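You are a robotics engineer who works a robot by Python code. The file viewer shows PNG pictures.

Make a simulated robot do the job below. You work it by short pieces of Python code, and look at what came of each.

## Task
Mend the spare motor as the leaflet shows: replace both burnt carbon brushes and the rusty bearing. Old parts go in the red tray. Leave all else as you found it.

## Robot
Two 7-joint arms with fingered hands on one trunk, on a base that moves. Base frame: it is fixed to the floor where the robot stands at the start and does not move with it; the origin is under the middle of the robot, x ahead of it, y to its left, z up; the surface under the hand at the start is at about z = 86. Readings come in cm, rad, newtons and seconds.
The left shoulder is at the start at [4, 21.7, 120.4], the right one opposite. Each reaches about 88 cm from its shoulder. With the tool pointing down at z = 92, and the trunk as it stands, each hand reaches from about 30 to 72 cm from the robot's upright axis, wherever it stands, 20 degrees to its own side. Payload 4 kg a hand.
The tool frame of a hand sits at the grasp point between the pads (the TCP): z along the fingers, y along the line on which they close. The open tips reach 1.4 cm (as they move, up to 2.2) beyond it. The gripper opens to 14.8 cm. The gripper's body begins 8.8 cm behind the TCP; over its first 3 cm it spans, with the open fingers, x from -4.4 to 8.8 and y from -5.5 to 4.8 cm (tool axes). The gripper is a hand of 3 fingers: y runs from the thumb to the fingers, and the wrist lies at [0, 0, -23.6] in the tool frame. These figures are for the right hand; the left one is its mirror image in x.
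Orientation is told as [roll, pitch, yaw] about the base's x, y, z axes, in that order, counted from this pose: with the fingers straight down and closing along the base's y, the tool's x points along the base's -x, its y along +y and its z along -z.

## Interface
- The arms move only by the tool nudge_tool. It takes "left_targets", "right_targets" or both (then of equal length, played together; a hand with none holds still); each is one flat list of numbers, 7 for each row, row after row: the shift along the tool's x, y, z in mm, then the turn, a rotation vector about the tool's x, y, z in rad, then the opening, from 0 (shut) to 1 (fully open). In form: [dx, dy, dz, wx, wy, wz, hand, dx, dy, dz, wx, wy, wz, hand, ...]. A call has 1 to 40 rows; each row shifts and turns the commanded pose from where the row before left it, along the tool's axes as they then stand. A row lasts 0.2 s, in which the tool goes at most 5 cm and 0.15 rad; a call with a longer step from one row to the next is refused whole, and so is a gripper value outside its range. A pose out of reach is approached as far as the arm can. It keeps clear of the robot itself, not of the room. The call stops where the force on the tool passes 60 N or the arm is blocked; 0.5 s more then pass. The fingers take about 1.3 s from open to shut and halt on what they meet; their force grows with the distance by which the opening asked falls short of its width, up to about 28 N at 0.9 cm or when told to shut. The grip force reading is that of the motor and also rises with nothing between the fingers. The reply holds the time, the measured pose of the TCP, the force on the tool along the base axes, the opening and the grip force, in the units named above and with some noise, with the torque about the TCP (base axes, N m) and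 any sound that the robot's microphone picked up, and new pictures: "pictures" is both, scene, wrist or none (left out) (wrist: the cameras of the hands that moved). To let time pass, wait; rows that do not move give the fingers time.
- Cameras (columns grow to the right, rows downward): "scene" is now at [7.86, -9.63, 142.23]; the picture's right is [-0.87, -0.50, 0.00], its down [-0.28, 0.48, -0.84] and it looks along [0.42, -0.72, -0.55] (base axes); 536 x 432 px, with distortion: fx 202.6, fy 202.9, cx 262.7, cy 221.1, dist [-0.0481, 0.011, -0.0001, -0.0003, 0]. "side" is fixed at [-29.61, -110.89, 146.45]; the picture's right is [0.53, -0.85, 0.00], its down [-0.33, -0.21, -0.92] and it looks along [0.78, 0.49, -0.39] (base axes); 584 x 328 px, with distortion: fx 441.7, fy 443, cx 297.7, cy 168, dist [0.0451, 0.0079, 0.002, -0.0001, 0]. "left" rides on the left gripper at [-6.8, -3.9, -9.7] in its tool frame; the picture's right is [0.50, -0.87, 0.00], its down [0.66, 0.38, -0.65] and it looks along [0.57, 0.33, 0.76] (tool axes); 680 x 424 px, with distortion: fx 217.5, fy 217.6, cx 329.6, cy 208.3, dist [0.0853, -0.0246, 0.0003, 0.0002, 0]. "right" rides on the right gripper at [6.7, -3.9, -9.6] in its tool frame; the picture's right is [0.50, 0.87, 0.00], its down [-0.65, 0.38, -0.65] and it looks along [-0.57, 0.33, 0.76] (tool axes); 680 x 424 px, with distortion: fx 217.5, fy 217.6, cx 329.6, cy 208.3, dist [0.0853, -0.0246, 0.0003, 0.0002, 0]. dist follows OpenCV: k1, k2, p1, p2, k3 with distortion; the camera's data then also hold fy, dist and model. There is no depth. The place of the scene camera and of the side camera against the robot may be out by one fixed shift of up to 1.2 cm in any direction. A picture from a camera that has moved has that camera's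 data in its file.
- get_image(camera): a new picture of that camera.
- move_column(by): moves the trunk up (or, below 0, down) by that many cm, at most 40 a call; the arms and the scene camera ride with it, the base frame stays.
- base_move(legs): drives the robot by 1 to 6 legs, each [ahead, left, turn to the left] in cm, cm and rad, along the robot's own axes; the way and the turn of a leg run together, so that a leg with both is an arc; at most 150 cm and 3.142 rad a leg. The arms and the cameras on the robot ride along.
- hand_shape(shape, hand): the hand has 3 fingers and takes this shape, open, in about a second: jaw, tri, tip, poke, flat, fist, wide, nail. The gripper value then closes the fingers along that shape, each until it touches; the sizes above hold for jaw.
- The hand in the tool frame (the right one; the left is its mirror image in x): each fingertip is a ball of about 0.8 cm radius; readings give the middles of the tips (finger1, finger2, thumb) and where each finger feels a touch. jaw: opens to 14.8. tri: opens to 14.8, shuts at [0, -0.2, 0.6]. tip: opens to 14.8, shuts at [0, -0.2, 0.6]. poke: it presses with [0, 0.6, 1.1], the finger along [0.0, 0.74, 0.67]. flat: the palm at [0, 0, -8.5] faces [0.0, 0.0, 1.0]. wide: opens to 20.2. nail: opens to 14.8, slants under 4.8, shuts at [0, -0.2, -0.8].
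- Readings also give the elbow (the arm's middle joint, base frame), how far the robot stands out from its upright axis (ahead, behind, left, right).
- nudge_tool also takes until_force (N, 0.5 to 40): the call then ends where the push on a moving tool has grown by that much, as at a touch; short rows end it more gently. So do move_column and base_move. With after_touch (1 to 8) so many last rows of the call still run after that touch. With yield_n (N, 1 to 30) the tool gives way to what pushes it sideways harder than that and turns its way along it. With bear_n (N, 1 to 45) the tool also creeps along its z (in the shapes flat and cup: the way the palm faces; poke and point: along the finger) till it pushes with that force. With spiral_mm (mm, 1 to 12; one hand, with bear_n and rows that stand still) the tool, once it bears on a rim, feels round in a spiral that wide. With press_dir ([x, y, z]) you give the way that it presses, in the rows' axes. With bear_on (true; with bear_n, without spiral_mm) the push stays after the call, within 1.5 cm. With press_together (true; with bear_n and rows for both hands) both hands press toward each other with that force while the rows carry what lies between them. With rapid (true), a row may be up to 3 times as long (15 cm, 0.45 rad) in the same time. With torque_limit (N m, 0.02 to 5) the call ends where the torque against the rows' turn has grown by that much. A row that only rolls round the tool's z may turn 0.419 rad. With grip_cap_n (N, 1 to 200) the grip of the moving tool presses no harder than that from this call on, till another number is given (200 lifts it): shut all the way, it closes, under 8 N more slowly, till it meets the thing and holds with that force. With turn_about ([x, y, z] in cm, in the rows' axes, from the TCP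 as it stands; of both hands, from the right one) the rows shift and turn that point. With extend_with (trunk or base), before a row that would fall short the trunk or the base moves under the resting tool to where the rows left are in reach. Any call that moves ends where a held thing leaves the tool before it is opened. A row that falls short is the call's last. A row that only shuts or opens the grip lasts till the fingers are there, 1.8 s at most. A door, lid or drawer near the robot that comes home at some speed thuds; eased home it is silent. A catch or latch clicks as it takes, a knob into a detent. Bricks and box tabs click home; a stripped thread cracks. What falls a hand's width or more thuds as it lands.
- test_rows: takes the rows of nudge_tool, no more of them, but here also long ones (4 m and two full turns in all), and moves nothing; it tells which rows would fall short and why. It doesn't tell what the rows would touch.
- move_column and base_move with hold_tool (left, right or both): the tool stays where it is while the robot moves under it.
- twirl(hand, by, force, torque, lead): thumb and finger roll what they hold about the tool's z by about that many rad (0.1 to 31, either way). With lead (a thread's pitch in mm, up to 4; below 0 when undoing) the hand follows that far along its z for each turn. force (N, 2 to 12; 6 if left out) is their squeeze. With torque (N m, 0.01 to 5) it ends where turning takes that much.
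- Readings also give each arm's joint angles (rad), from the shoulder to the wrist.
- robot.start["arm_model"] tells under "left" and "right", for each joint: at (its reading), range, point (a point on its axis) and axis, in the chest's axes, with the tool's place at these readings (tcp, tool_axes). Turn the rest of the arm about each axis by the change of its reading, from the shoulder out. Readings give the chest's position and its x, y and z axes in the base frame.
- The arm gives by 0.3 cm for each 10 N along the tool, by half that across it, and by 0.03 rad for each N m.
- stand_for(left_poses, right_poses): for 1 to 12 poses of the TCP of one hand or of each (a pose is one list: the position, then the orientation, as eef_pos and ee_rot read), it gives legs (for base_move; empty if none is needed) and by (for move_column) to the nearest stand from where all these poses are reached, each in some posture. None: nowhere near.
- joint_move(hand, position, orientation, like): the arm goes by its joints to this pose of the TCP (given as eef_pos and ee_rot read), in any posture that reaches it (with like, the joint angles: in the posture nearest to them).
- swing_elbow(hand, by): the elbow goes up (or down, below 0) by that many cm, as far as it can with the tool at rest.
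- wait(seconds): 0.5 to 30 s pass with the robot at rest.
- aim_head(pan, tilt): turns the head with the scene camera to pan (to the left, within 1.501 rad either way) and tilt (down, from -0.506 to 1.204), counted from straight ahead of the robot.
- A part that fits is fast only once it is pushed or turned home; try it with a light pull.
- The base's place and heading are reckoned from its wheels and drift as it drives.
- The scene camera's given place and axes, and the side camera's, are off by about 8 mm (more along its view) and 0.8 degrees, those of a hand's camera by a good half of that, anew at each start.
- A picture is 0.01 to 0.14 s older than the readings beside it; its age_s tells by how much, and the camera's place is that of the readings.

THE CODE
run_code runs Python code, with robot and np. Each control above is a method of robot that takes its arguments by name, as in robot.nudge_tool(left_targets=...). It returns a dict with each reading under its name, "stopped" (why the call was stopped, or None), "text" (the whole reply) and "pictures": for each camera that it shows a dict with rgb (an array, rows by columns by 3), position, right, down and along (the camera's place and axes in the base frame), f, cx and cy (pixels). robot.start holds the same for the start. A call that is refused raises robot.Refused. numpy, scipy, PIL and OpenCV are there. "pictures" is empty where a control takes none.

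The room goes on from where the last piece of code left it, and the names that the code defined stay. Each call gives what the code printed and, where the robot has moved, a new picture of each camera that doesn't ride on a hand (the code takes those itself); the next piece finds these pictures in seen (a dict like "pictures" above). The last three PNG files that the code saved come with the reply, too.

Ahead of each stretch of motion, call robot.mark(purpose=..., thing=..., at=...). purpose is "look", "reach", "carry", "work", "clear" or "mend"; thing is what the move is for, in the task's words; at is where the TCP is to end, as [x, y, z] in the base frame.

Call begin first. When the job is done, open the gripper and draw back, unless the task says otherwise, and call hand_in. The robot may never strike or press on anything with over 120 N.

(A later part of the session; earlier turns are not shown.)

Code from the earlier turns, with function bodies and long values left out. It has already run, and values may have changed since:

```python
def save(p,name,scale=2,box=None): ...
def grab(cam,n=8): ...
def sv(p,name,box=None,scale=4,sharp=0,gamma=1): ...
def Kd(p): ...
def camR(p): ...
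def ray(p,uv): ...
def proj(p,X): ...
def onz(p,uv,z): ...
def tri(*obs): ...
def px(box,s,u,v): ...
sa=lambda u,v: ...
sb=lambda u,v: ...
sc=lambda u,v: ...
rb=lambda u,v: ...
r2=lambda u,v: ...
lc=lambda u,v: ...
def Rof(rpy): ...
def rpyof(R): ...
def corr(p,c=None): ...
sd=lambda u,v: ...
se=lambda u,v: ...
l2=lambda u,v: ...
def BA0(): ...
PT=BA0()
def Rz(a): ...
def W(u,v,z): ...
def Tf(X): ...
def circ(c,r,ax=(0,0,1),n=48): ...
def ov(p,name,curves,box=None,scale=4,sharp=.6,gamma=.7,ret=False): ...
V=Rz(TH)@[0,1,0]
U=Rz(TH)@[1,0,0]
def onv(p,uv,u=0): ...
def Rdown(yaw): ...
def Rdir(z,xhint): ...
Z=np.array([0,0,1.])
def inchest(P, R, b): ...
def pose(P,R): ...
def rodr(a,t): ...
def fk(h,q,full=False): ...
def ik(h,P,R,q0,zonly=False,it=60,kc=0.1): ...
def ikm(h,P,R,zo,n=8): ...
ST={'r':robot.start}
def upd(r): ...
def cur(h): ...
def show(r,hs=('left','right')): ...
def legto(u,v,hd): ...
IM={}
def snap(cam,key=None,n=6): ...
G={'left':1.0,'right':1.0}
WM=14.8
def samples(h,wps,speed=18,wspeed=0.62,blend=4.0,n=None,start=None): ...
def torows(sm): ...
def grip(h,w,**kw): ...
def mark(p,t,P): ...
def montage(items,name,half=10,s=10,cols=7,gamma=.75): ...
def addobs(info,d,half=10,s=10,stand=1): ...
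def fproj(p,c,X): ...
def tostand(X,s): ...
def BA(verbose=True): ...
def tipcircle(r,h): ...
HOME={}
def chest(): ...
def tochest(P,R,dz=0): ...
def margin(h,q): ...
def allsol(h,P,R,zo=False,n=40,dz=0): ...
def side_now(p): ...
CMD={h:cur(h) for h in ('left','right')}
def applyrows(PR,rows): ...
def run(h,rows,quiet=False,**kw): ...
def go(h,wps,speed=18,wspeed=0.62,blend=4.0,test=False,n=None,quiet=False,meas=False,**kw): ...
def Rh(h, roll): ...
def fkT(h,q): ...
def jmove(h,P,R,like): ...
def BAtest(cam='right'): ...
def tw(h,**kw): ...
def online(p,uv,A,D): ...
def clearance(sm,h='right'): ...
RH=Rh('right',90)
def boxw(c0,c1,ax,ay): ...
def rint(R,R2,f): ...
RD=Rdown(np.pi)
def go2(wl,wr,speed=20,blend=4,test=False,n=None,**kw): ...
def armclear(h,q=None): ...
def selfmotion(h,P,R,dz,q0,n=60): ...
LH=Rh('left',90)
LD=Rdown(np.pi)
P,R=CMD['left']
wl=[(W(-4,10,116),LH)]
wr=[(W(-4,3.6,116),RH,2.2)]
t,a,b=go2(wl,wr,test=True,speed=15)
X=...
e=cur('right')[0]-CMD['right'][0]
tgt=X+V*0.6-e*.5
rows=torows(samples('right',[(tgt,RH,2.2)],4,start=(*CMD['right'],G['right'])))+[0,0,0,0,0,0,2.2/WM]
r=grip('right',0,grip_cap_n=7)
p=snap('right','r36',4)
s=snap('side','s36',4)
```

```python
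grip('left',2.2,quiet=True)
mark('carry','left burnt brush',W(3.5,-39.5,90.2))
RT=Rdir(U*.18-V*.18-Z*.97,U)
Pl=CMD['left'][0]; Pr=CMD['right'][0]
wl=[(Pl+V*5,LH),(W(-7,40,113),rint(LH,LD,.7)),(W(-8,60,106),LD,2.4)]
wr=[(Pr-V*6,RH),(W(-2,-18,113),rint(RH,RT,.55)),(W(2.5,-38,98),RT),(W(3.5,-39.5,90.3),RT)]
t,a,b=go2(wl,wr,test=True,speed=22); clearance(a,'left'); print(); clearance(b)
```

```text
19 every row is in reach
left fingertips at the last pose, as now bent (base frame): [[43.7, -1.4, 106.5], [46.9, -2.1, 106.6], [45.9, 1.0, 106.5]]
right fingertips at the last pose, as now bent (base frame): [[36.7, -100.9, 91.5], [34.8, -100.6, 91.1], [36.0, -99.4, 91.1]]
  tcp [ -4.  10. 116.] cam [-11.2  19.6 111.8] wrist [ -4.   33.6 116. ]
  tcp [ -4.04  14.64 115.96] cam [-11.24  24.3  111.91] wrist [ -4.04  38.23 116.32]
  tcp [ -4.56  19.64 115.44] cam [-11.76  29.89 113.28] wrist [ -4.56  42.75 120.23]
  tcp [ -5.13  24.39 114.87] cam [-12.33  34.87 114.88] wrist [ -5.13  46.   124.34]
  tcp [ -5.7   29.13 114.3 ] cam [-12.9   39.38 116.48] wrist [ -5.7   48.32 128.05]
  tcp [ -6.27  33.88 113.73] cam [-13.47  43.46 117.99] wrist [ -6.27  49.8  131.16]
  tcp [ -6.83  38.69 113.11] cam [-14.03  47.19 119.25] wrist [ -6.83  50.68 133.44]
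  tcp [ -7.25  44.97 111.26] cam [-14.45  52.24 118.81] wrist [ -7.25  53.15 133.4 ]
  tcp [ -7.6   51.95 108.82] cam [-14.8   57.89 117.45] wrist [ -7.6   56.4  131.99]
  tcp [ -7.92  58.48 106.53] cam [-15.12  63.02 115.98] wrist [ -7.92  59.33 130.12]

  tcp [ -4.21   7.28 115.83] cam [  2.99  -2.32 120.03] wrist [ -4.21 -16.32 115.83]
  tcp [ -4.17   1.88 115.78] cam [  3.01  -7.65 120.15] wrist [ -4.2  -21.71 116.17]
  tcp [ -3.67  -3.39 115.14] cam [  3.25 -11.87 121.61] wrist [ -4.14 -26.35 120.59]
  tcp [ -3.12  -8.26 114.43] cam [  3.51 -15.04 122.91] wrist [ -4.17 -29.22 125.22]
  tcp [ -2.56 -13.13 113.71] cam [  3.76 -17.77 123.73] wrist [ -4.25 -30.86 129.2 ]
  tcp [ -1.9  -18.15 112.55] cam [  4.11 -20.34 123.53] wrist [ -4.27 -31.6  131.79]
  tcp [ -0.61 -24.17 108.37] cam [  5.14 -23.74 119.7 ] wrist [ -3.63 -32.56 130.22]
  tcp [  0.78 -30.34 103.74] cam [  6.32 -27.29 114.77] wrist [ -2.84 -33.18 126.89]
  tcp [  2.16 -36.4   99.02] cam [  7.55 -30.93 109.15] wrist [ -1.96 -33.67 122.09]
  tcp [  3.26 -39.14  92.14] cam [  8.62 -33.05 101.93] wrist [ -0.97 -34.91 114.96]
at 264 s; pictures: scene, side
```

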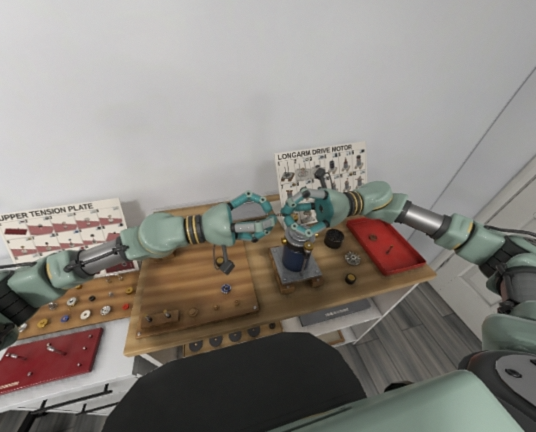

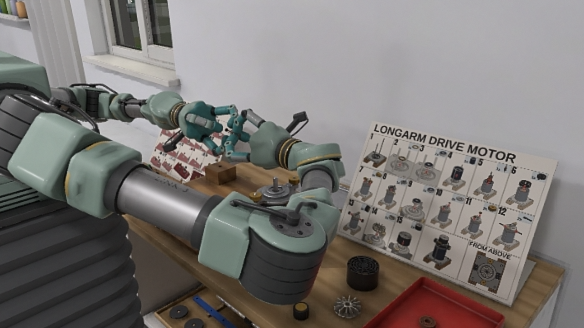

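```python
r=go2(wl,wr,speed=22)
p=snap('right','r37',3); ov(corr(p),'b.png',[],(150,40,510,340),3)
mark('clear','left burnt brush',W(3.5,-39.5,98))
r=grip('right',3.9)
p=snap('right','r38',3); ov(corr(p),'c.png',[],(150,40,510,340),3)
l=snap('left','l14',8); ov(corr(l),'a.png',[PT[k][None] for k in('brush1 top','brush2 top','new bearing','board screw FL')],None,2)
```

```text
t 269.1 stopped None
  left T [ -7.91  59.81 105.63] z-axis [-0.002, -0.01, -1.0] x-axis [1.0, -0.006, -0.002] F [-0.2   0.47  0.1 ] M [ 0.03 -0.   -0.03] w 2.4 g 0.1 q [ 2.13  1.22 -2.15  2.1  -1.96  1.71  1.85]
  right T [  3.5  -39.51  90.34] z-axis [0.184, -0.18, -0.966] x-axis [0.983, 0.031, 0.181] F [ 0.14 -0.17  0.2 ] M [-0.02 -0.01  0.  ] w 0.45 g 7.3 q [ 1.08  1.19 -1.27  1.19 -2.26  1.38 -1.94]
  > left joints allow a turn about the tool's z of: [4.887, -1.222]
  > right joints allow a turn about the tool's z of: [5.236, -1.047]
   right_touch [[0.39, 0.5, -0.77], [-0.42, 0.49, -0.68], [-0.05, -0.3, -0.86]]
   meas-cmd left [ 0.09 -0.19 -0.37]
   meas-cmd right [ 0.   -0.01  0.04]
t 270.6 stopped None
  right T [  3.49 -39.52  90.34] z-axis [0.184, -0.18, -0.966] x-axis [0.983, 0.031, 0.181] F [-0.3   0.45  0.2 ] M [ 0.01  0.01 -0.01] w 3.83 g 0.0 q [ 1.08  1.19 -1.27  1.19 -2.26  1.38 -1.94]
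  > right joints allow a turn about the tool's z of: [5.236, -1.047]
   meas-cmd [-0.01 -0.02  0.04] [-0.4  -4.61 -1.97]
at 271 s; pictures: scene, side, b.png, c.png, a.png
```

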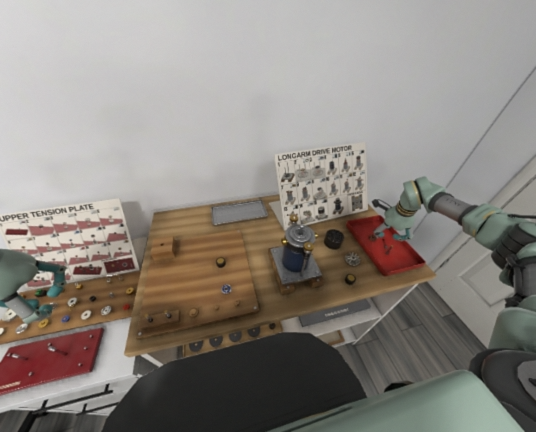

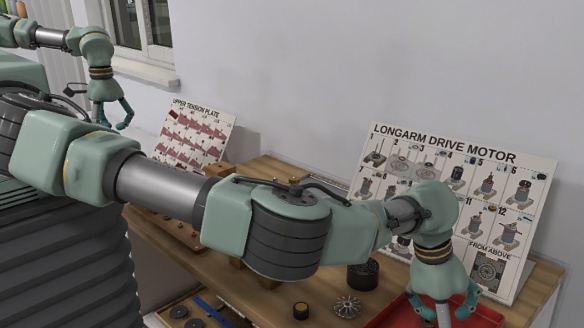

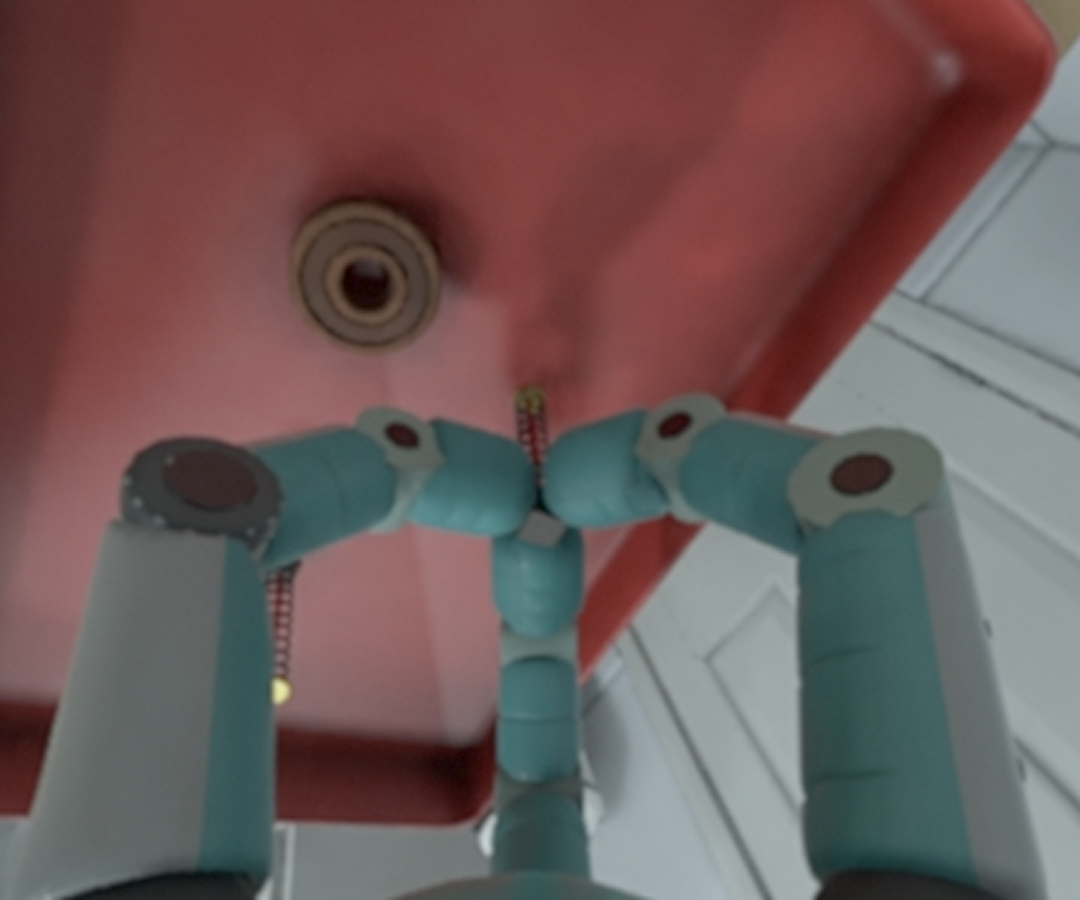

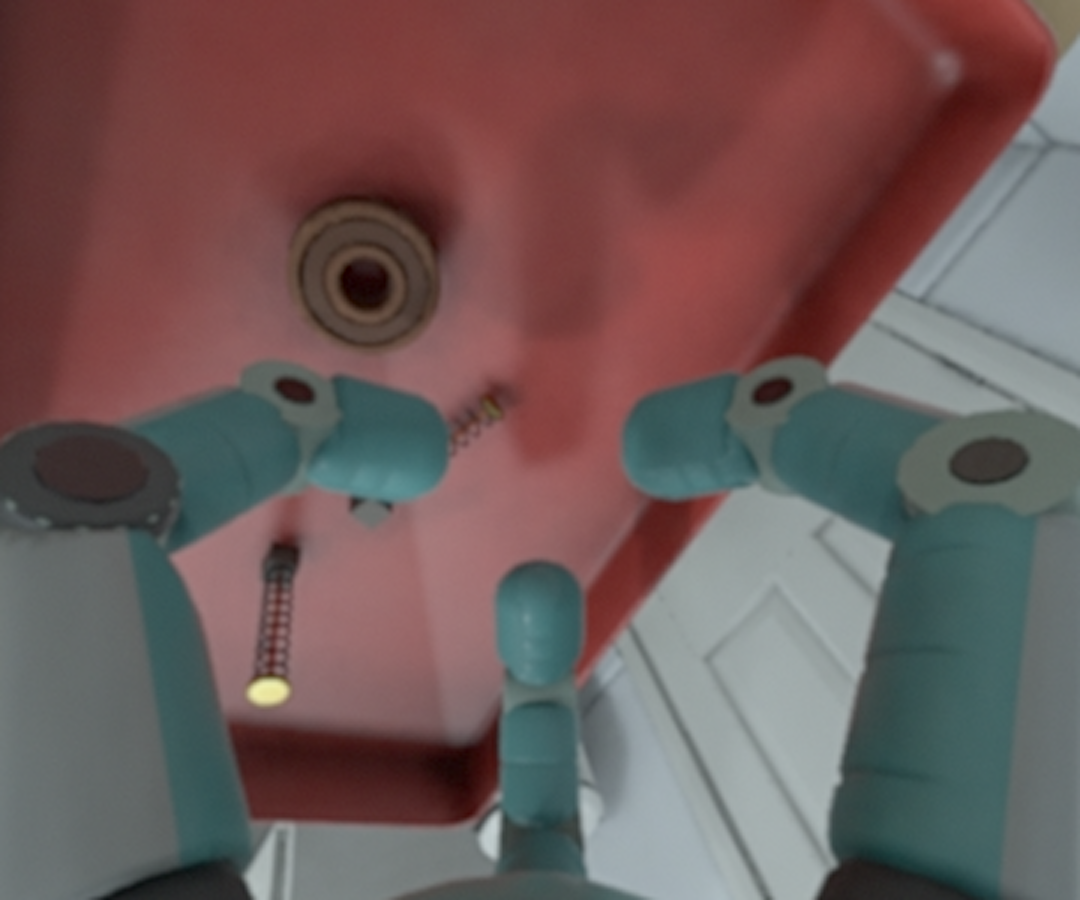

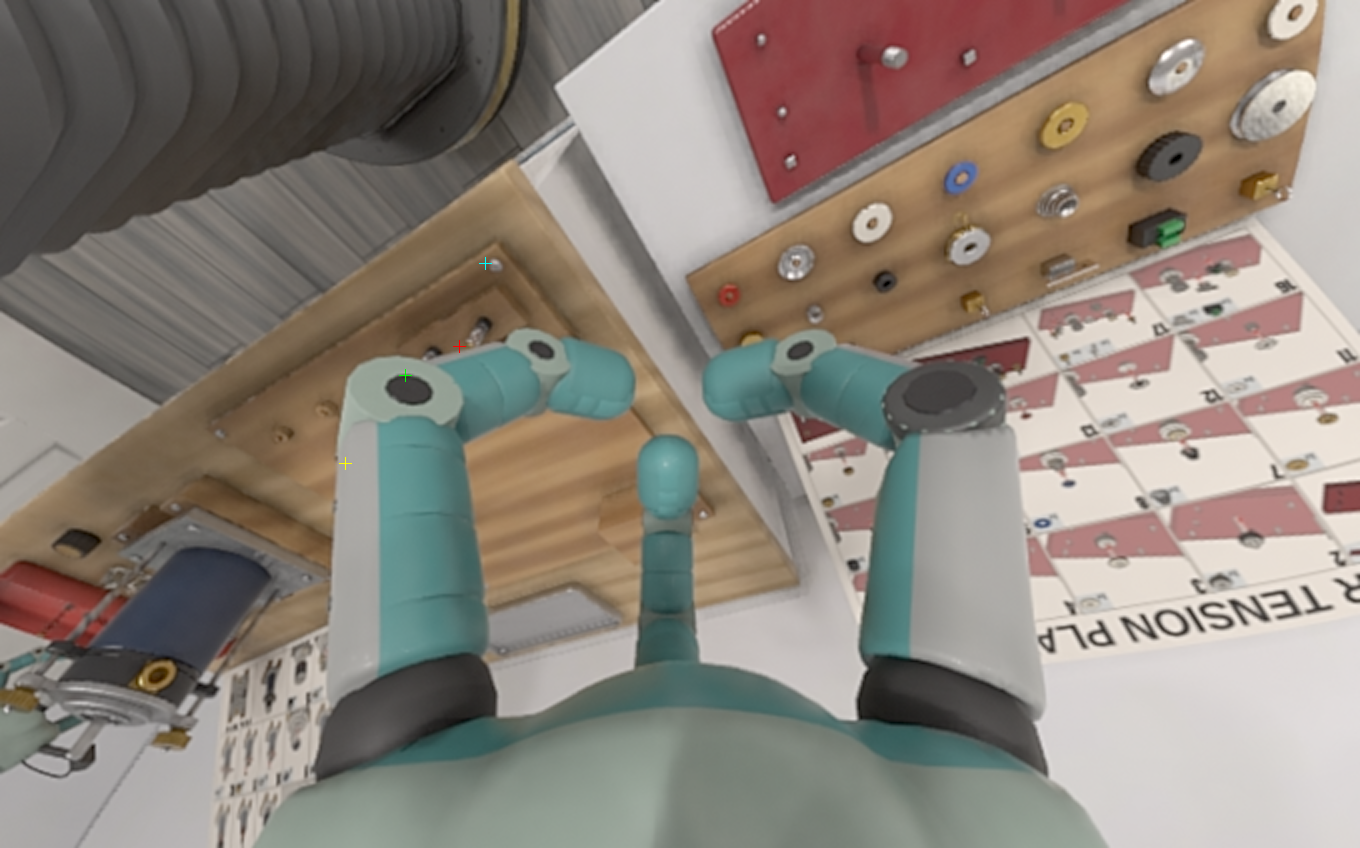

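```python
def predict(h,sm,q0,kc=0.0):
    q=np.array(q0,float); out=[q]
    c,Rc=chest()
    for (P0,R0,_),(P1,R1,_) in zip(sm[:-1],sm[1:]):
        for f in (.33,.66,1): q,e=ik(h,*tochest(P0+(P1-P0)*f,rint(R0,R1,f)),q,False,it=7,kc=kc)
        out.append(q)
    return out
for kc in (0,0.03,0.1):
    print(kc,predict('right',b,[0.88,1.14,-0.98,1.89,-0.58,1.06,-1.82],kc)[-1],predict('left',a,[1.17,0.53,-1.38,1.97,-0.9,0.24,2.03],kc)[-1])
def motorclear(h,q):
    P,R,pts=fkT(h,q); best=99
    for A,B in ((pts[1],pts[3]),(pts[3],pts[5])):
        for X in (W(0,0,107),W(-5.7,0,105.2),W(5.7,0,105.2),W(-7,0,104.9)):
            t=np.clip((X-A)@(B-A)/((B-A)@(B-A)),0,1); best=min(best,np.linalg.norm(A+t*(B-A)-X))
    return Tf(pts[3]),round(best,1)
P,R=CMD['right']; B=PT['new bearing']; print(Tf(B))
wp=[(P-R[:,2]*7,R),(W(-2,-14,113),RD),(W(-3,10,113),RD),(B+[0,0,10],RD),(B+[0,0,4],RD)]
sm=samples('right',wp,24,start=(P,R,G['right']))
for q,s_ in list(zip(predict('right',sm,ST['r']['right_joint angles']),sm))[::2]: print(Tf(s_[0]),q,motorclear('right',q))
```

```text
0 [ 1.11  1.18 -1.32  1.14 -2.23  1.37 -1.96] [ 2.23  1.17 -2.29  2.09 -1.9   1.64  1.89]
0.03 [ 1.13  1.18 -1.36  1.14 -2.21  1.35 -1.95] [ 2.15  1.2  -2.19  2.09 -1.94  1.7   1.87]
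0.1 [ 1.18  1.18 -1.45  1.14 -2.17  1.32 -1.93] [ 2.02  1.22 -2.02  2.09 -2.01  1.79  1.84]
[-3.25 23.35 88.22]
[  3.5 -39.5  90.3] [ 1.08  1.19 -1.27  1.19 -2.26  1.38 -1.94] (array([-28.18, -31.32, 119.66]), np.float64(35.5))
[  2.43 -38.12  95.95] [ 1.19  1.25 -1.29  1.31 -2.31  1.55 -1.96] (array([-29.43, -32.23, 121.94]), np.float64(36.0))
[  1.04 -31.37 101.59] [ 1.33  1.27 -1.3   1.54 -2.38  1.83 -1.9 ] (array([-29.61, -32.5 , 123.97]), np.float64(33.5))
[ -0.3  -23.7  106.63] [ 1.46  1.23 -1.31  1.7  -2.4   2.1  -1.84] (array([-27.77, -31.8 , 125.6 ]), np.float64(31.9))
[ -1.63 -16.01 111.58] [ 1.59  1.13 -1.31  1.8  -2.38  2.33 -1.75] (array([-24.62, -30.16, 127.55]), np.float64(32.3))
[ -2.28  -7.2  113.  ] [ 1.59  0.97 -1.25  1.9  -2.36  2.4  -1.53] (array([-19.95, -26.96, 127.76]), np.float64(30.4))
[ -2.67   2.06 113.  ] [ 1.56  0.76 -1.21  1.96 -2.38  2.45 -1.29] (array([-14.42, -21.47, 127.15]), np.float64(27.8))
[ -3.    10.74 111.68] [ 1.52  0.53 -1.2   1.94 -2.44  2.46 -1.11] (array([-10.02, -14.59, 125.78]), np.float64(24.0))
[ -3.13  17.1  105.14] [ 1.38  0.38 -1.24  1.9  -2.55  2.38 -0.98] (array([ -8.32,  -9.18, 120.76]), np.float64(17.4))
[-3.24 22.83 98.07] [ 1.25  0.23 -1.31  1.8  -2.67  2.29 -0.91] (array([ -8.27,  -4.01, 115.72]), np.float64(11.4))
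[-3.25 23.35 92.22] [ 1.14  0.22 -1.34  1.74 -2.74  2.19 -0.9 ] (array([ -9.64,  -3.56, 111.84]), np.float64(7.6))
at 271 s; pictures: none, as the robot has not moved
```

```python
def swung(h,dz,q=None,PR=None):
    q=np.array(ST['r'][h+'_joint angles'] if q is None else q,float); P,R=tochest(*(CMD[h] if PR is None else PR)); q=ik(h,P,R,q,False,kc=0,it=10)[0]
    z0=fk(h,q,True)[2][3][2]
    for i in range(200):
        p,r,pts,axs=fk(h,q,True); J=np.vstack([np.cross(axs,p-pts).T,axs.T*30]); nv=np.linalg.svd(J)[2][-1]
        if abs(pts[3][2]-z0)>=abs(dz): break
        if (fk(h,q+.01*nv,True)[2][3][2]-pts[3][2])*dz<0: nv=-nv
        q=ik(h,P,R,q+.03*nv,False,kc=0,it=6)[0]
    return q
full=wp+[(B+[0,0,-.5],RD),(B+[0,0,8],RD),(W(-1,5,112),RD),(W(0,0,110),RD),(W(0,0,104.2),RD),(W(0,0,110),RD),(W(-6,25,108),RD),(W(-8.4,39.8,100),RD),(W(-8.4,39.8,90.5),RD)]
sm=samples('right',full,24,start=(P,R,G['right']))
for dz in (4,7):
    q0=swung('right',dz); print(dz,q0)
    qs_=predict('right',sm,q0); cl=[motorclear('right',q)[1] for q in qs_]; print(' min clear',min(cl))
    for q,s_ in list(zip(qs_,sm))[::4]+[(qs_[-1],sm[-1])]: print('  ',Tf(s_[0]),q,motorclear('right',q))
```

```text
4 [ 1.44  1.18 -1.86  1.14 -1.96  1.17 -1.86]
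 min clear 12.1
   [  3.5 -39.5  90.3] [ 1.44  1.18 -1.86  1.14 -1.96  1.17 -1.86] (array([-26.36, -31.  , 123.35]), np.float64(35.7))
   [  0.98 -31.05 101.8 ] [ 1.76  1.27 -1.88  1.55 -2.16  1.63 -1.78] (array([-29.4 , -32.45, 128.14]), np.float64(33.4))
   [ -1.73 -15.28 111.93] [ 1.96  1.12 -1.81  1.81 -2.06  2.02 -1.57] (array([-25.44, -29.98, 132.86]), np.float64(32.3))
   [ -2.72   3.37 113.  ] [ 1.86  0.76 -1.63  1.96 -1.97  1.98 -1.03] (array([-15.51, -21.38, 134.41]), np.float64(29.6))
   [ -3.16  18.29 103.83] [ 1.63  0.38 -1.62  1.89 -2.11  1.85 -0.65] (array([ -7.95,  -9.22, 128.45]), np.float64(21.9))
   [-3.25 23.35 89.05] [ 1.36  0.23 -1.74  1.71 -2.31  1.66 -0.55] (array([ -7.53,  -3.66, 118.34]), np.float64(12.1))
   [ -2.19  14.7  103.66] [ 1.64  0.47 -1.64  1.9  -2.1   1.84 -0.72] (array([ -9.08, -12.34, 128.6 ]), np.float64(21.7))
   [ -0.07   0.35 109.07] [ 1.8   0.8  -1.69  1.88 -2.02  1.9  -1.11] (array([-16.01, -22.59, 132.31]), np.float64(25.6))
   [ -1.88   7.83 109.37] [ 1.77  0.65 -1.63  1.94 -2.01  1.91 -0.9 ] (array([-12.53, -17.99, 132.46]), np.float64(26.3))
   [ -6.14  26.08 107.21] [ 1.68  0.18 -1.57  1.83 -2.06  1.9  -0.52] (array([ -6.68,  -1.85, 130.61]), np.float64(24.5))
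   [-8.4  39.77 96.68] [ 1.49 -0.2  -1.67  1.48 -2.2   1.78 -0.43] (array([ -7.92,  11.98, 123.13]), np.float64(21.6))
   [-8.4 39.8 90.5] [ 1.37 -0.21 -1.74  1.42 -2.26  1.7  -0.42] (array([ -8.65,  12.29, 118.95]), np.float64(18.7))
7 [ 1.68  1.12 -2.3   1.14 -1.71  0.99 -1.81]
 min clear 17.2
   [  3.5 -39.5  90.3] [ 1.68  1.12 -2.3   1.14 -1.71  0.99 -1.81] (array([-24.75, -30.27, 126.45]), np.float64(35.7))
   [  0.98 -31.05 101.8 ] [ 2.11  1.2  -2.39  1.55 -1.93  1.41 -1.68] (array([-28.68, -31.65, 132.44]), np.float64(33.4))
   [ -1.73 -15.28 111.93] [ 2.29  1.04 -2.29  1.81 -1.79  1.71 -1.47] (array([-26.18, -28.66, 138.54]), np.float64(32.3))
   [ -2.72   3.37 113.  ] [ 2.16  0.7  -2.06  1.96 -1.66  1.6  -0.94] (array([-17.46, -19.78, 141.79]), np.float64(29.9))
   [ -3.16  18.29 103.83] [ 1.91  0.32 -1.98  1.89 -1.75  1.41 -0.52] (array([ -8.99,  -7.29, 136.99]), np.float64(26.0))
   [-3.25 23.35 89.05] [ 1.61  0.14 -2.09  1.71 -1.94  1.24 -0.35] (array([ -6.34,  -0.77, 126.38]), np.float64(17.2))
   [ -2.19  14.7  103.66] [ 1.92  0.41 -2.02  1.9  -1.75  1.4  -0.59] (array([ -9.94, -10.28, 137.06]), np.float64(24.5))
   [ -0.07   0.35 109.07] [ 2.09  0.73 -2.13  1.88 -1.69  1.53 -1.02] (array([-17.03, -20.74, 139.56]), np.float64(25.6))
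   [ -1.88   7.83 109.37] [ 2.06  0.58 -2.05  1.94 -1.67  1.5  -0.8 ] (array([-14.09, -16.17, 140.38]), np.float64(27.2))
   [ -6.14  26.08 107.21] [ 1.96  0.13 -1.9   1.83 -1.67  1.45 -0.41] (array([ -8.7 ,  -0.4 , 139.31]), np.float64(31.6))
   [-8.4  39.77 96.68] [ 1.73 -0.26 -1.96  1.48 -1.75  1.37 -0.29] (array([ -8.69,  13.89, 130.77]), np.float64(28.7))
   [-8.4 39.8 90.5] [ 1.61 -0.29 -2.04  1.42 -1.81  1.3  -0.26] (array([ -8.7 ,  14.71, 126.36]), np.float64(25.8))
at 271 s; pictures: none, as the robot has not moved
```

```python
mark('reach','new bearing',B+[0,0,-.5])
r=upd(robot.swing_elbow(hand='right',by=5.5)); show(r,['right']); print(Tf(r['right_elbow']))
p=snap('right','r39',3); ov(corr(p),'c.png',[],(150,40,510,340),2.5)
sm=samples('right',wp,24,start=(*CMD['right'],G['right'])); qs_=predict('right',sm,r['right_joint angles']); print(motorclear('right',qs_[-1]))
t=robot.test_rows(right_targets=torows(sm))['text']; print(t)
if 'every row' in t and motorclear('right',qs_[-1])[1]>14:
    r=go('right',wp,speed=24); print(motorclear('right',r['right_joint angles']))
    p=snap('right','r40',6)
    mod=[circ(B,1.5),circ(B,.5),circ(B-[0,0,.9],1.5)]
    ov(corr(p),'a.png',mod,(260,100,400,240),9); ov(corr(p),'b.png',[],None,2)
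```

```text
t 272.1 stopped None
  right T [  3.54 -39.5   90.34] z-axis [0.186, -0.18, -0.966] x-axis [0.983, 0.031, 0.183] F [-0.23 -0.36 -0.1 ] M [ 0.01  0.01 -0.01] w 3.83 g 0.1 q [ 1.5   1.18 -1.96  1.18 -1.94  1.12 -1.81]
[-26.59 -31.17 124.29]
(array([ -6.9 ,  -3.58, 122.3 ]), np.float64(15.2))
every row is in reach
right fingertips at the last pose, as now bent (base frame): [[44.5, -39.3, 93.1], [39.8, -38.5, 93.1], [43.0, -34.8, 93.1]]
t 277.5 stopped None
  right T [-3.02 23.38 92.48] z-axis [0.001, -0.002, -1.0] x-axis [1.0, 0.006, 0.001] F [ 0.5  -0.41  0.3 ] M [ 0.   -0.05 -0.03] w 3.84 g 0.1 q [ 1.47  0.22 -1.78  1.75 -2.21  1.62 -0.5 ]
  > right joints allow a turn about the tool's z of: [4.014, -2.618]
   meas-cmd [0.23 0.04 0.26] [-2.   -1.01  6.41]
(array([ -6.69,  -3.36, 122.47]), np.float64(15.4))
at 277 s; pictures: scene, side, c.png, a.png, b.png
```

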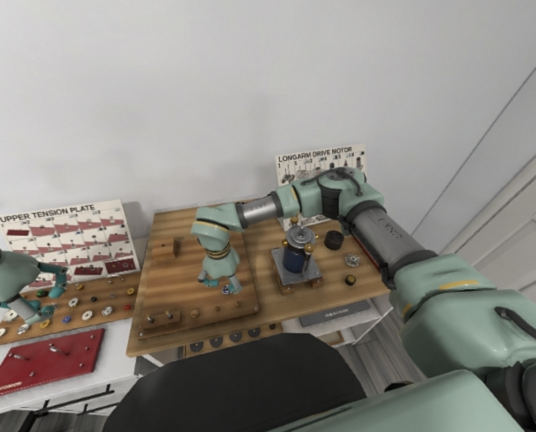

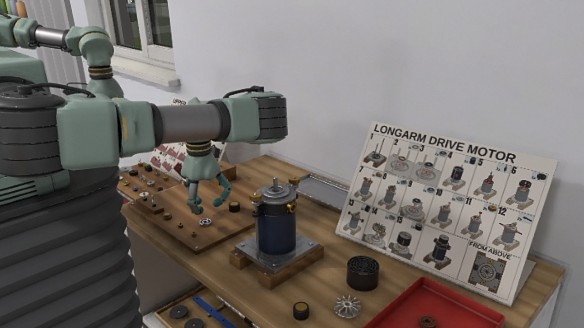

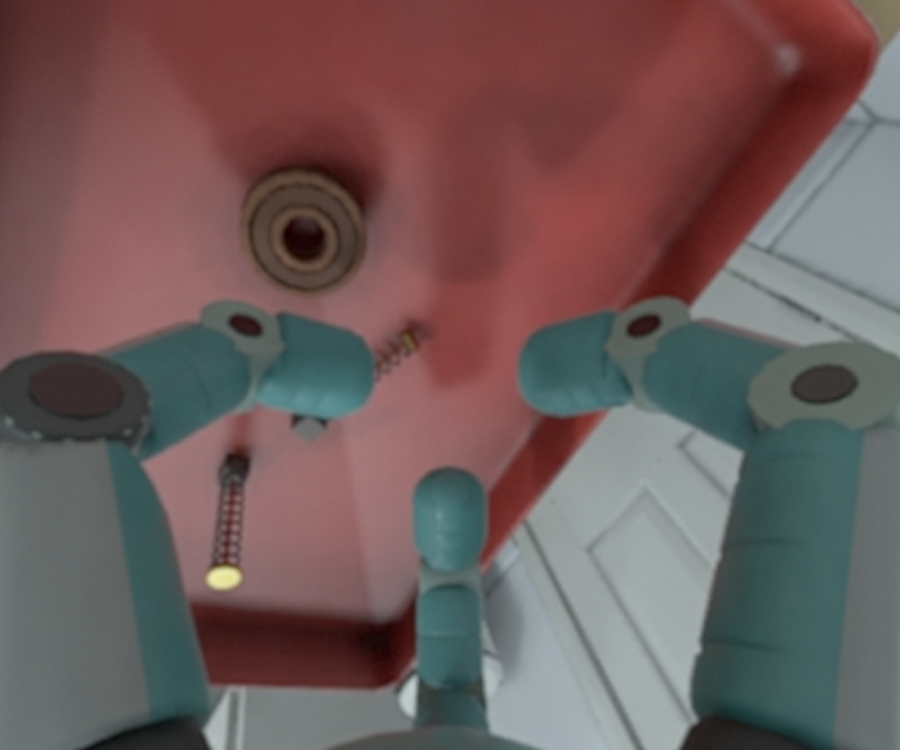

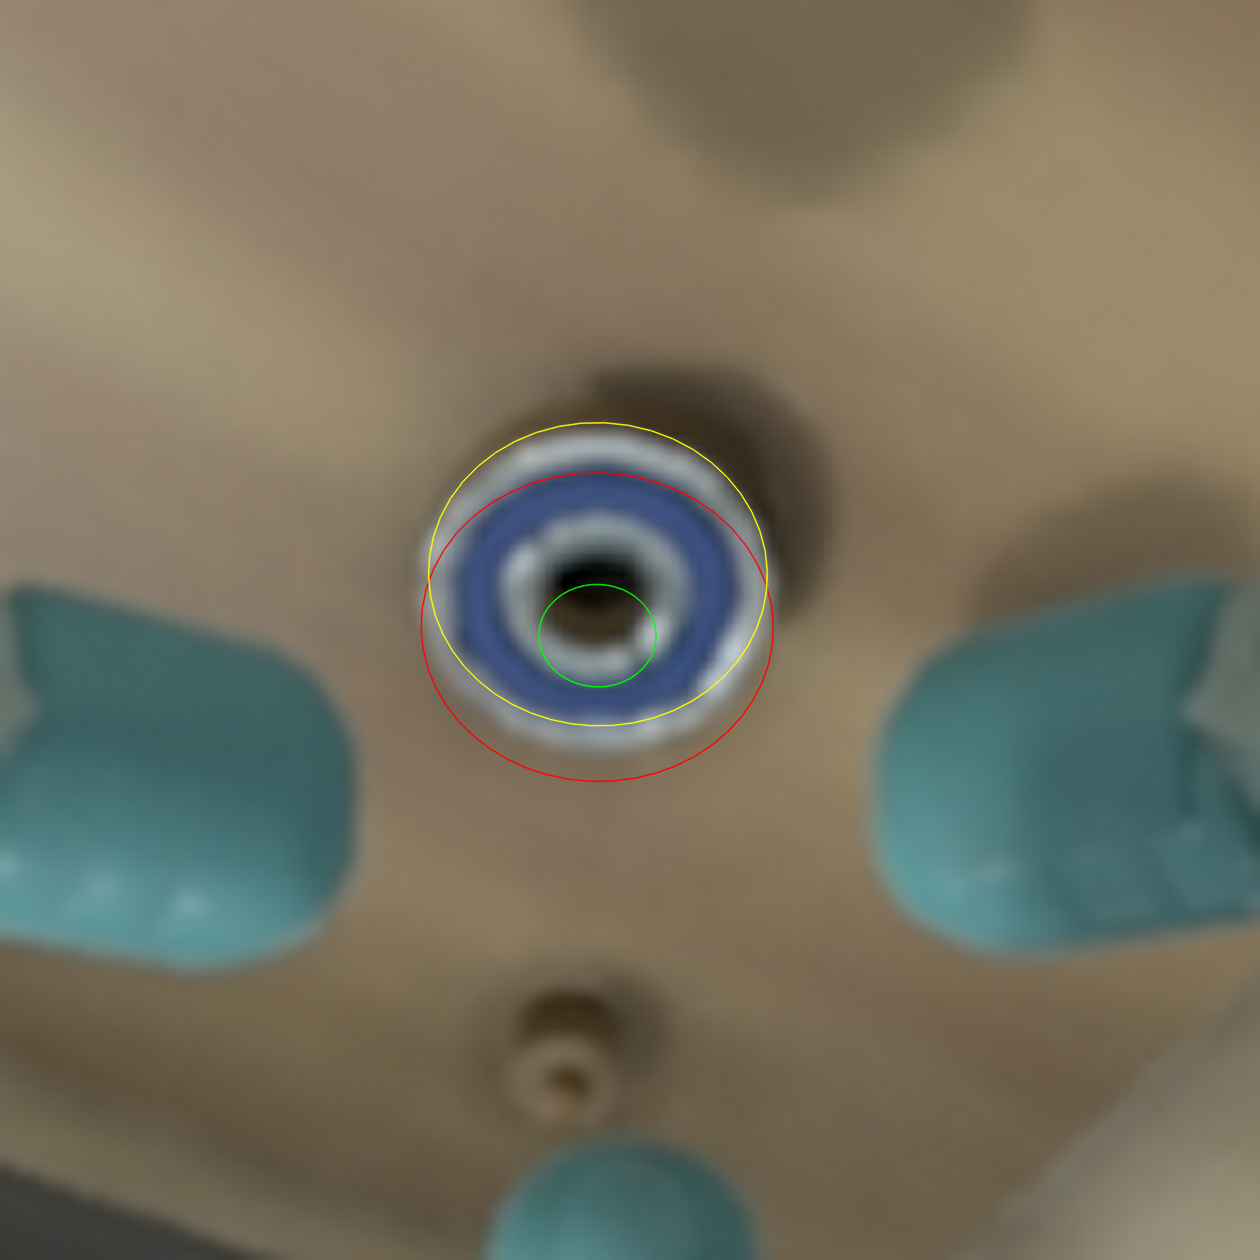

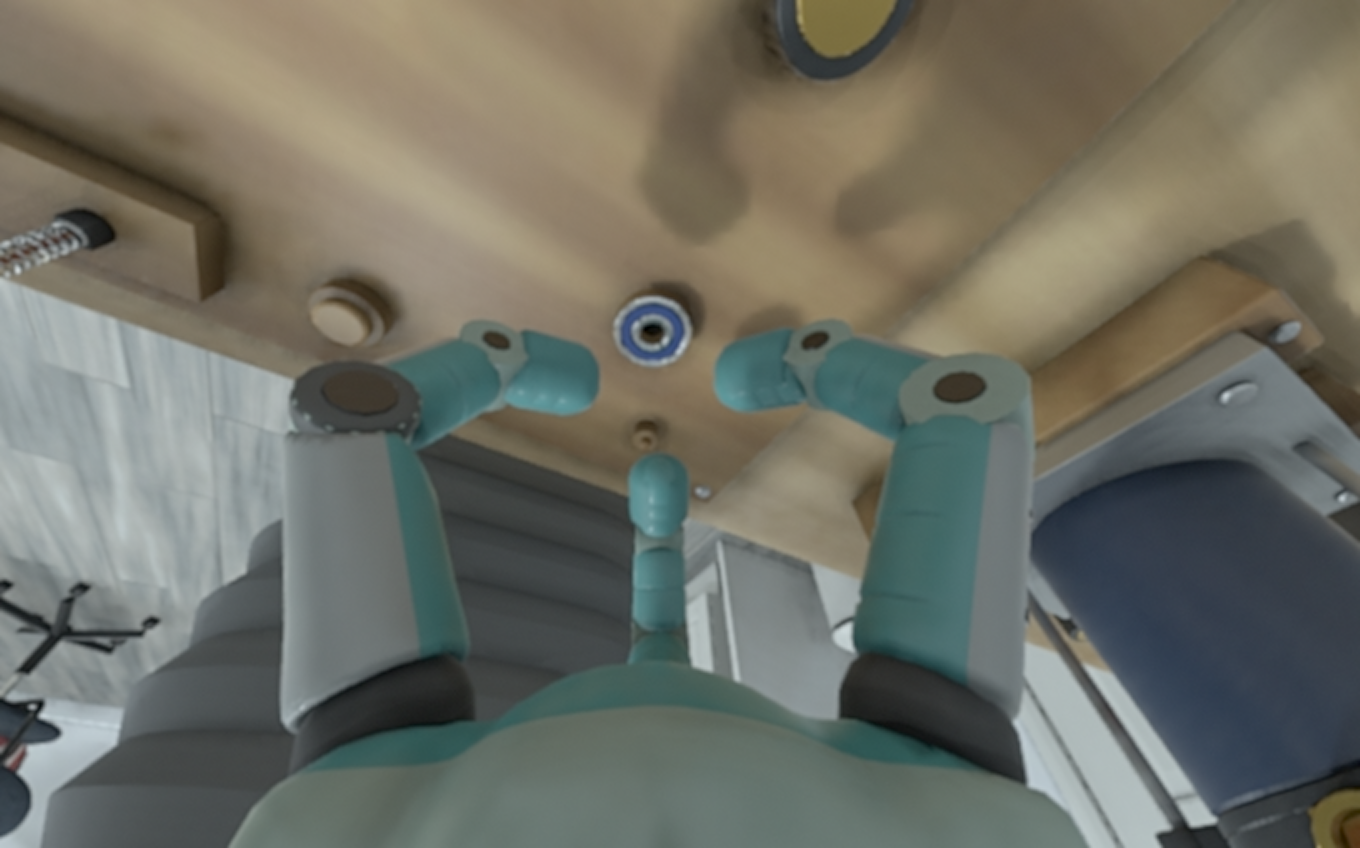

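```python
q=corr(IM['r40'])
Bn=onz(q,px((260,100),9,597,598),88.1); print(Tf(Bn),'peg',Tf(onz(q,px((260,100),9,565,1075),88.0)),'peg2?',Tf(onz(corr(IM['left1']),px((0,0),2,644,241),88.0)))
R150=Rdown(np.radians(150))
e=cur('right')[0]-CMD['right'][0]
tgt=np.array([Bn[0],Bn[1],87.7])-e*.7
rows=torows(samples('right',[(tgt+[0,0,2.2],R150,4.0),(tgt+[0,0,1.0],R150,4.0)],10,blend=.8,start=(*CMD['right'],G['right'])))
run('right',rows)
p=snap('right','r41',6); q=corr(p)
ov(q,'a.png',[circ(Bn,1.5),circ(Bn,.5)],(260,120,400,260),9)
```

```text
[-2.99 23.49 88.1 ] peg [-8.12 21.01 88.  ] peg2? [-8.45 26.86 88.  ]
t 279.3 stopped None
  right T [-3.12 23.49 88.55] z-axis [-0.003, -0.003, -1.0] x-axis [0.868, -0.497, -0.001] F [ 0.3  -0.45  0.1 ] M [-0.    0.01  0.03] w 3.84 g 0.0 q [ 1.35  0.22 -1.74  1.7  -2.32  1.66 -0.02]
  > right joints allow a turn about the tool's z of: [3.316, -3.142]
   meas-cmd [0.04 0.02 0.03] [-2.97  2.86  4.01]
at 279 s; pictures: scene, side, a.png
```

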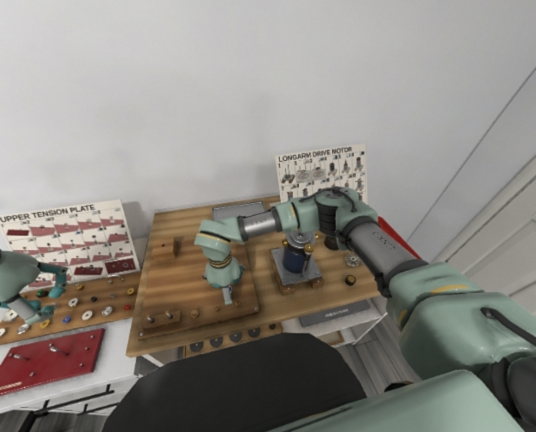

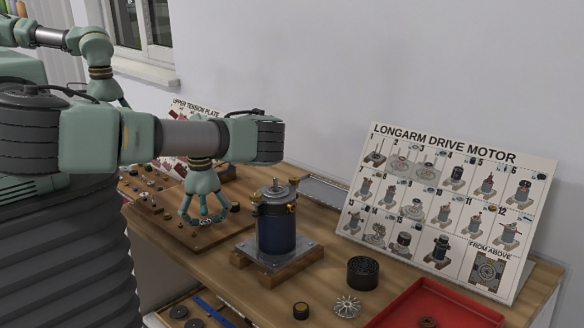

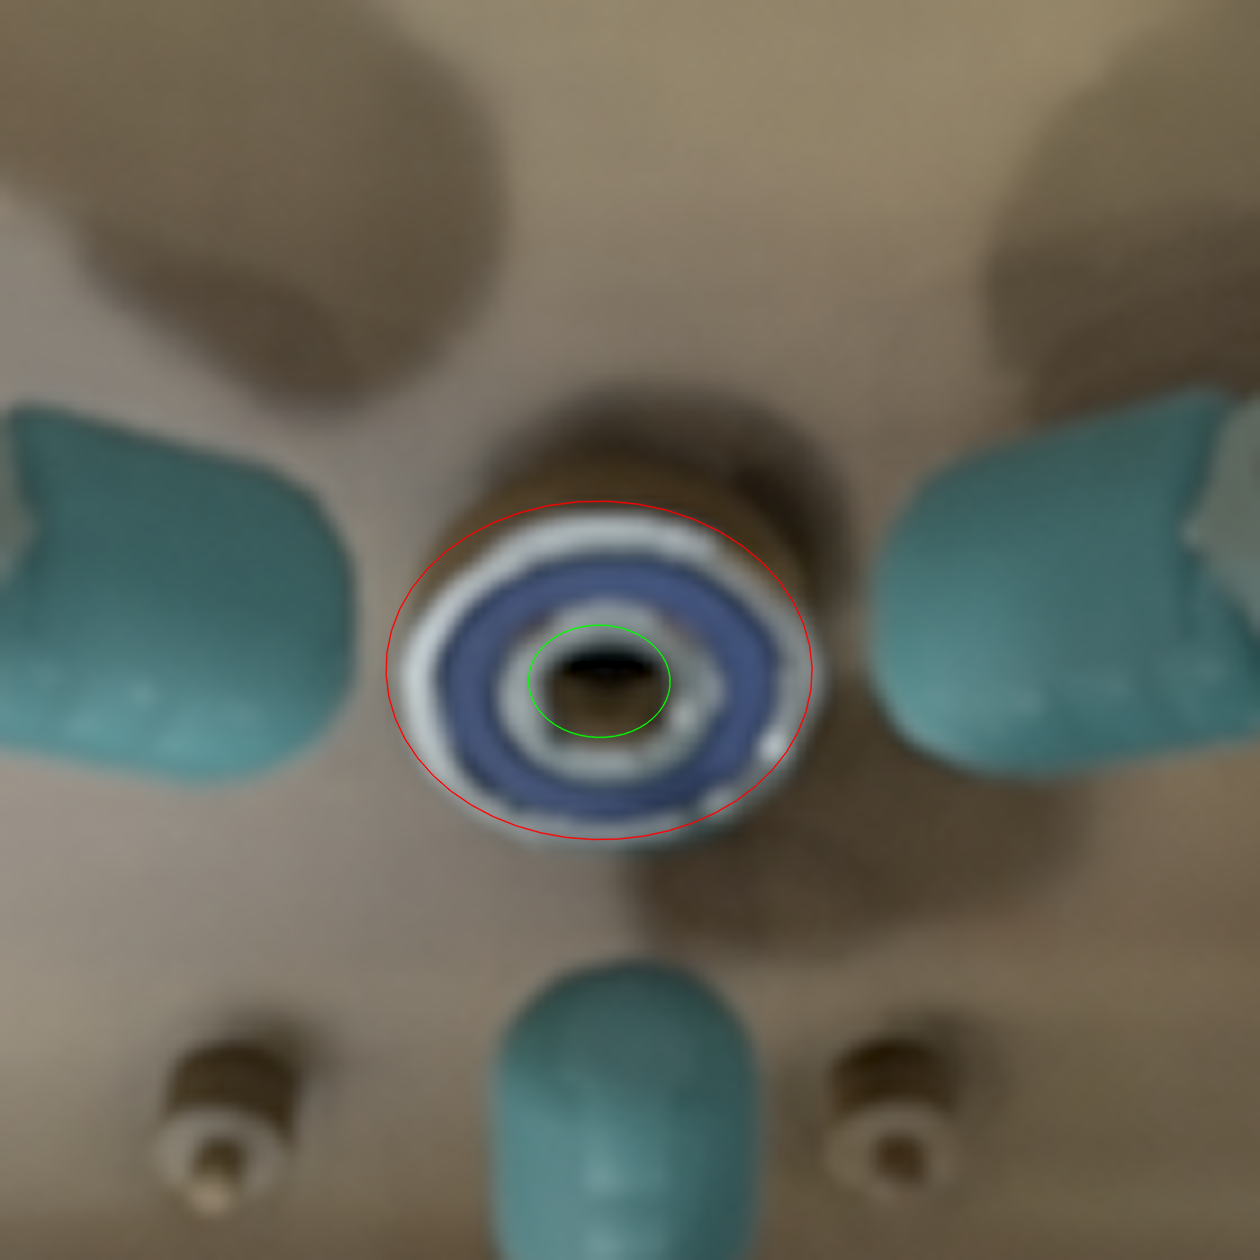

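```python
X,e=tri((corr(IM['r40']),px((260,100),9,597,598)),(corr(IM['r41']),px((260,120),9,611,692))); print(Tf(X),e)
Bn=onz(corr(IM['r41']),px((260,120),9,611,692),88.1); print(Tf(Bn))
P,R=CMD['right']; Pm=cur('right')[0]
d=np.array([Bn[0],Bn[1],87.68])-Pm
rows=torows(samples('right',[(P+d,R)],n=3,start=(P,R,G['right'])))+[0,0,0,0,0,0,G['right']]*2
run('right',rows)
r=grip('right',0,grip_cap_n=12); tc=tipcircle(r,'right'); print(r['right_fingertips'],tc)
P,R=cur('right'); print('centre',Tf(P+R@tc[0]),[Tf(P+R@np.array(t)) for t in r['right_touch'] if t])
p=snap('right','r42',6); ov(corr(p),'a.png',[],(250,110,410,270),8)
```

```text
[-3.06 23.44 88.06] [array([0.2, 0.7]), array([-0.5, -0.7])]
[-3.08 23.41 88.1 ]
t 280.3 stopped None
  right T [-3.12 23.44 87.66] z-axis [-0.002, -0.002, -1.0] x-axis [0.868, -0.497, -0.001] F [0.75 1.28 0.1 ] M [-0.01  0.04 -0.03] w 3.84 g 0.0 q [ 1.33  0.22 -1.75  1.69 -2.33  1.64 -0.03]
  > right joints allow a turn about the tool's z of: [3.316, -3.142]
   meas-cmd [0.   0.05 0.01] [-2.1   2.36  4.01]
t 282.3 stopped None
  right T [-3.16 23.49 87.66] z-axis [-0.001, -0.0, -1.0] x-axis [0.869, -0.496, -0.001] F [ 0.4  -0.94  2.4 ] M [ 0.01 -0.03  0.02] w 2.46 g 11.8 q [ 1.33  0.22 -1.75  1.69 -2.33  1.64 -0.02]
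  > right joints allow a turn about the tool's z of: [3.316, -3.142]
   right_touch [[1.25, 0.51, -0.22], [-1.47, 0.58, -0.07], [-0.22, -1.65, -0.24]]
   meas-cmd [-0.04  0.1   0.01] [-0.37  1.37  5.01]
[[1.64, 0.86, -0.96], [-1.63, 1.08, -0.81], [0.01, -2.21, -0.81]] (array([-0.07, -0.2 , -0.86]), np.float64(2.0138283775712247))
centre [-3.12 23.7  88.52] [array([-2.32, 22.43, 87.88]), array([-4.72, 23.71, 87.73]), array([-2.53, 25.03, 87.9 ])]
at 282 s; pictures: scene, side, a.png
```

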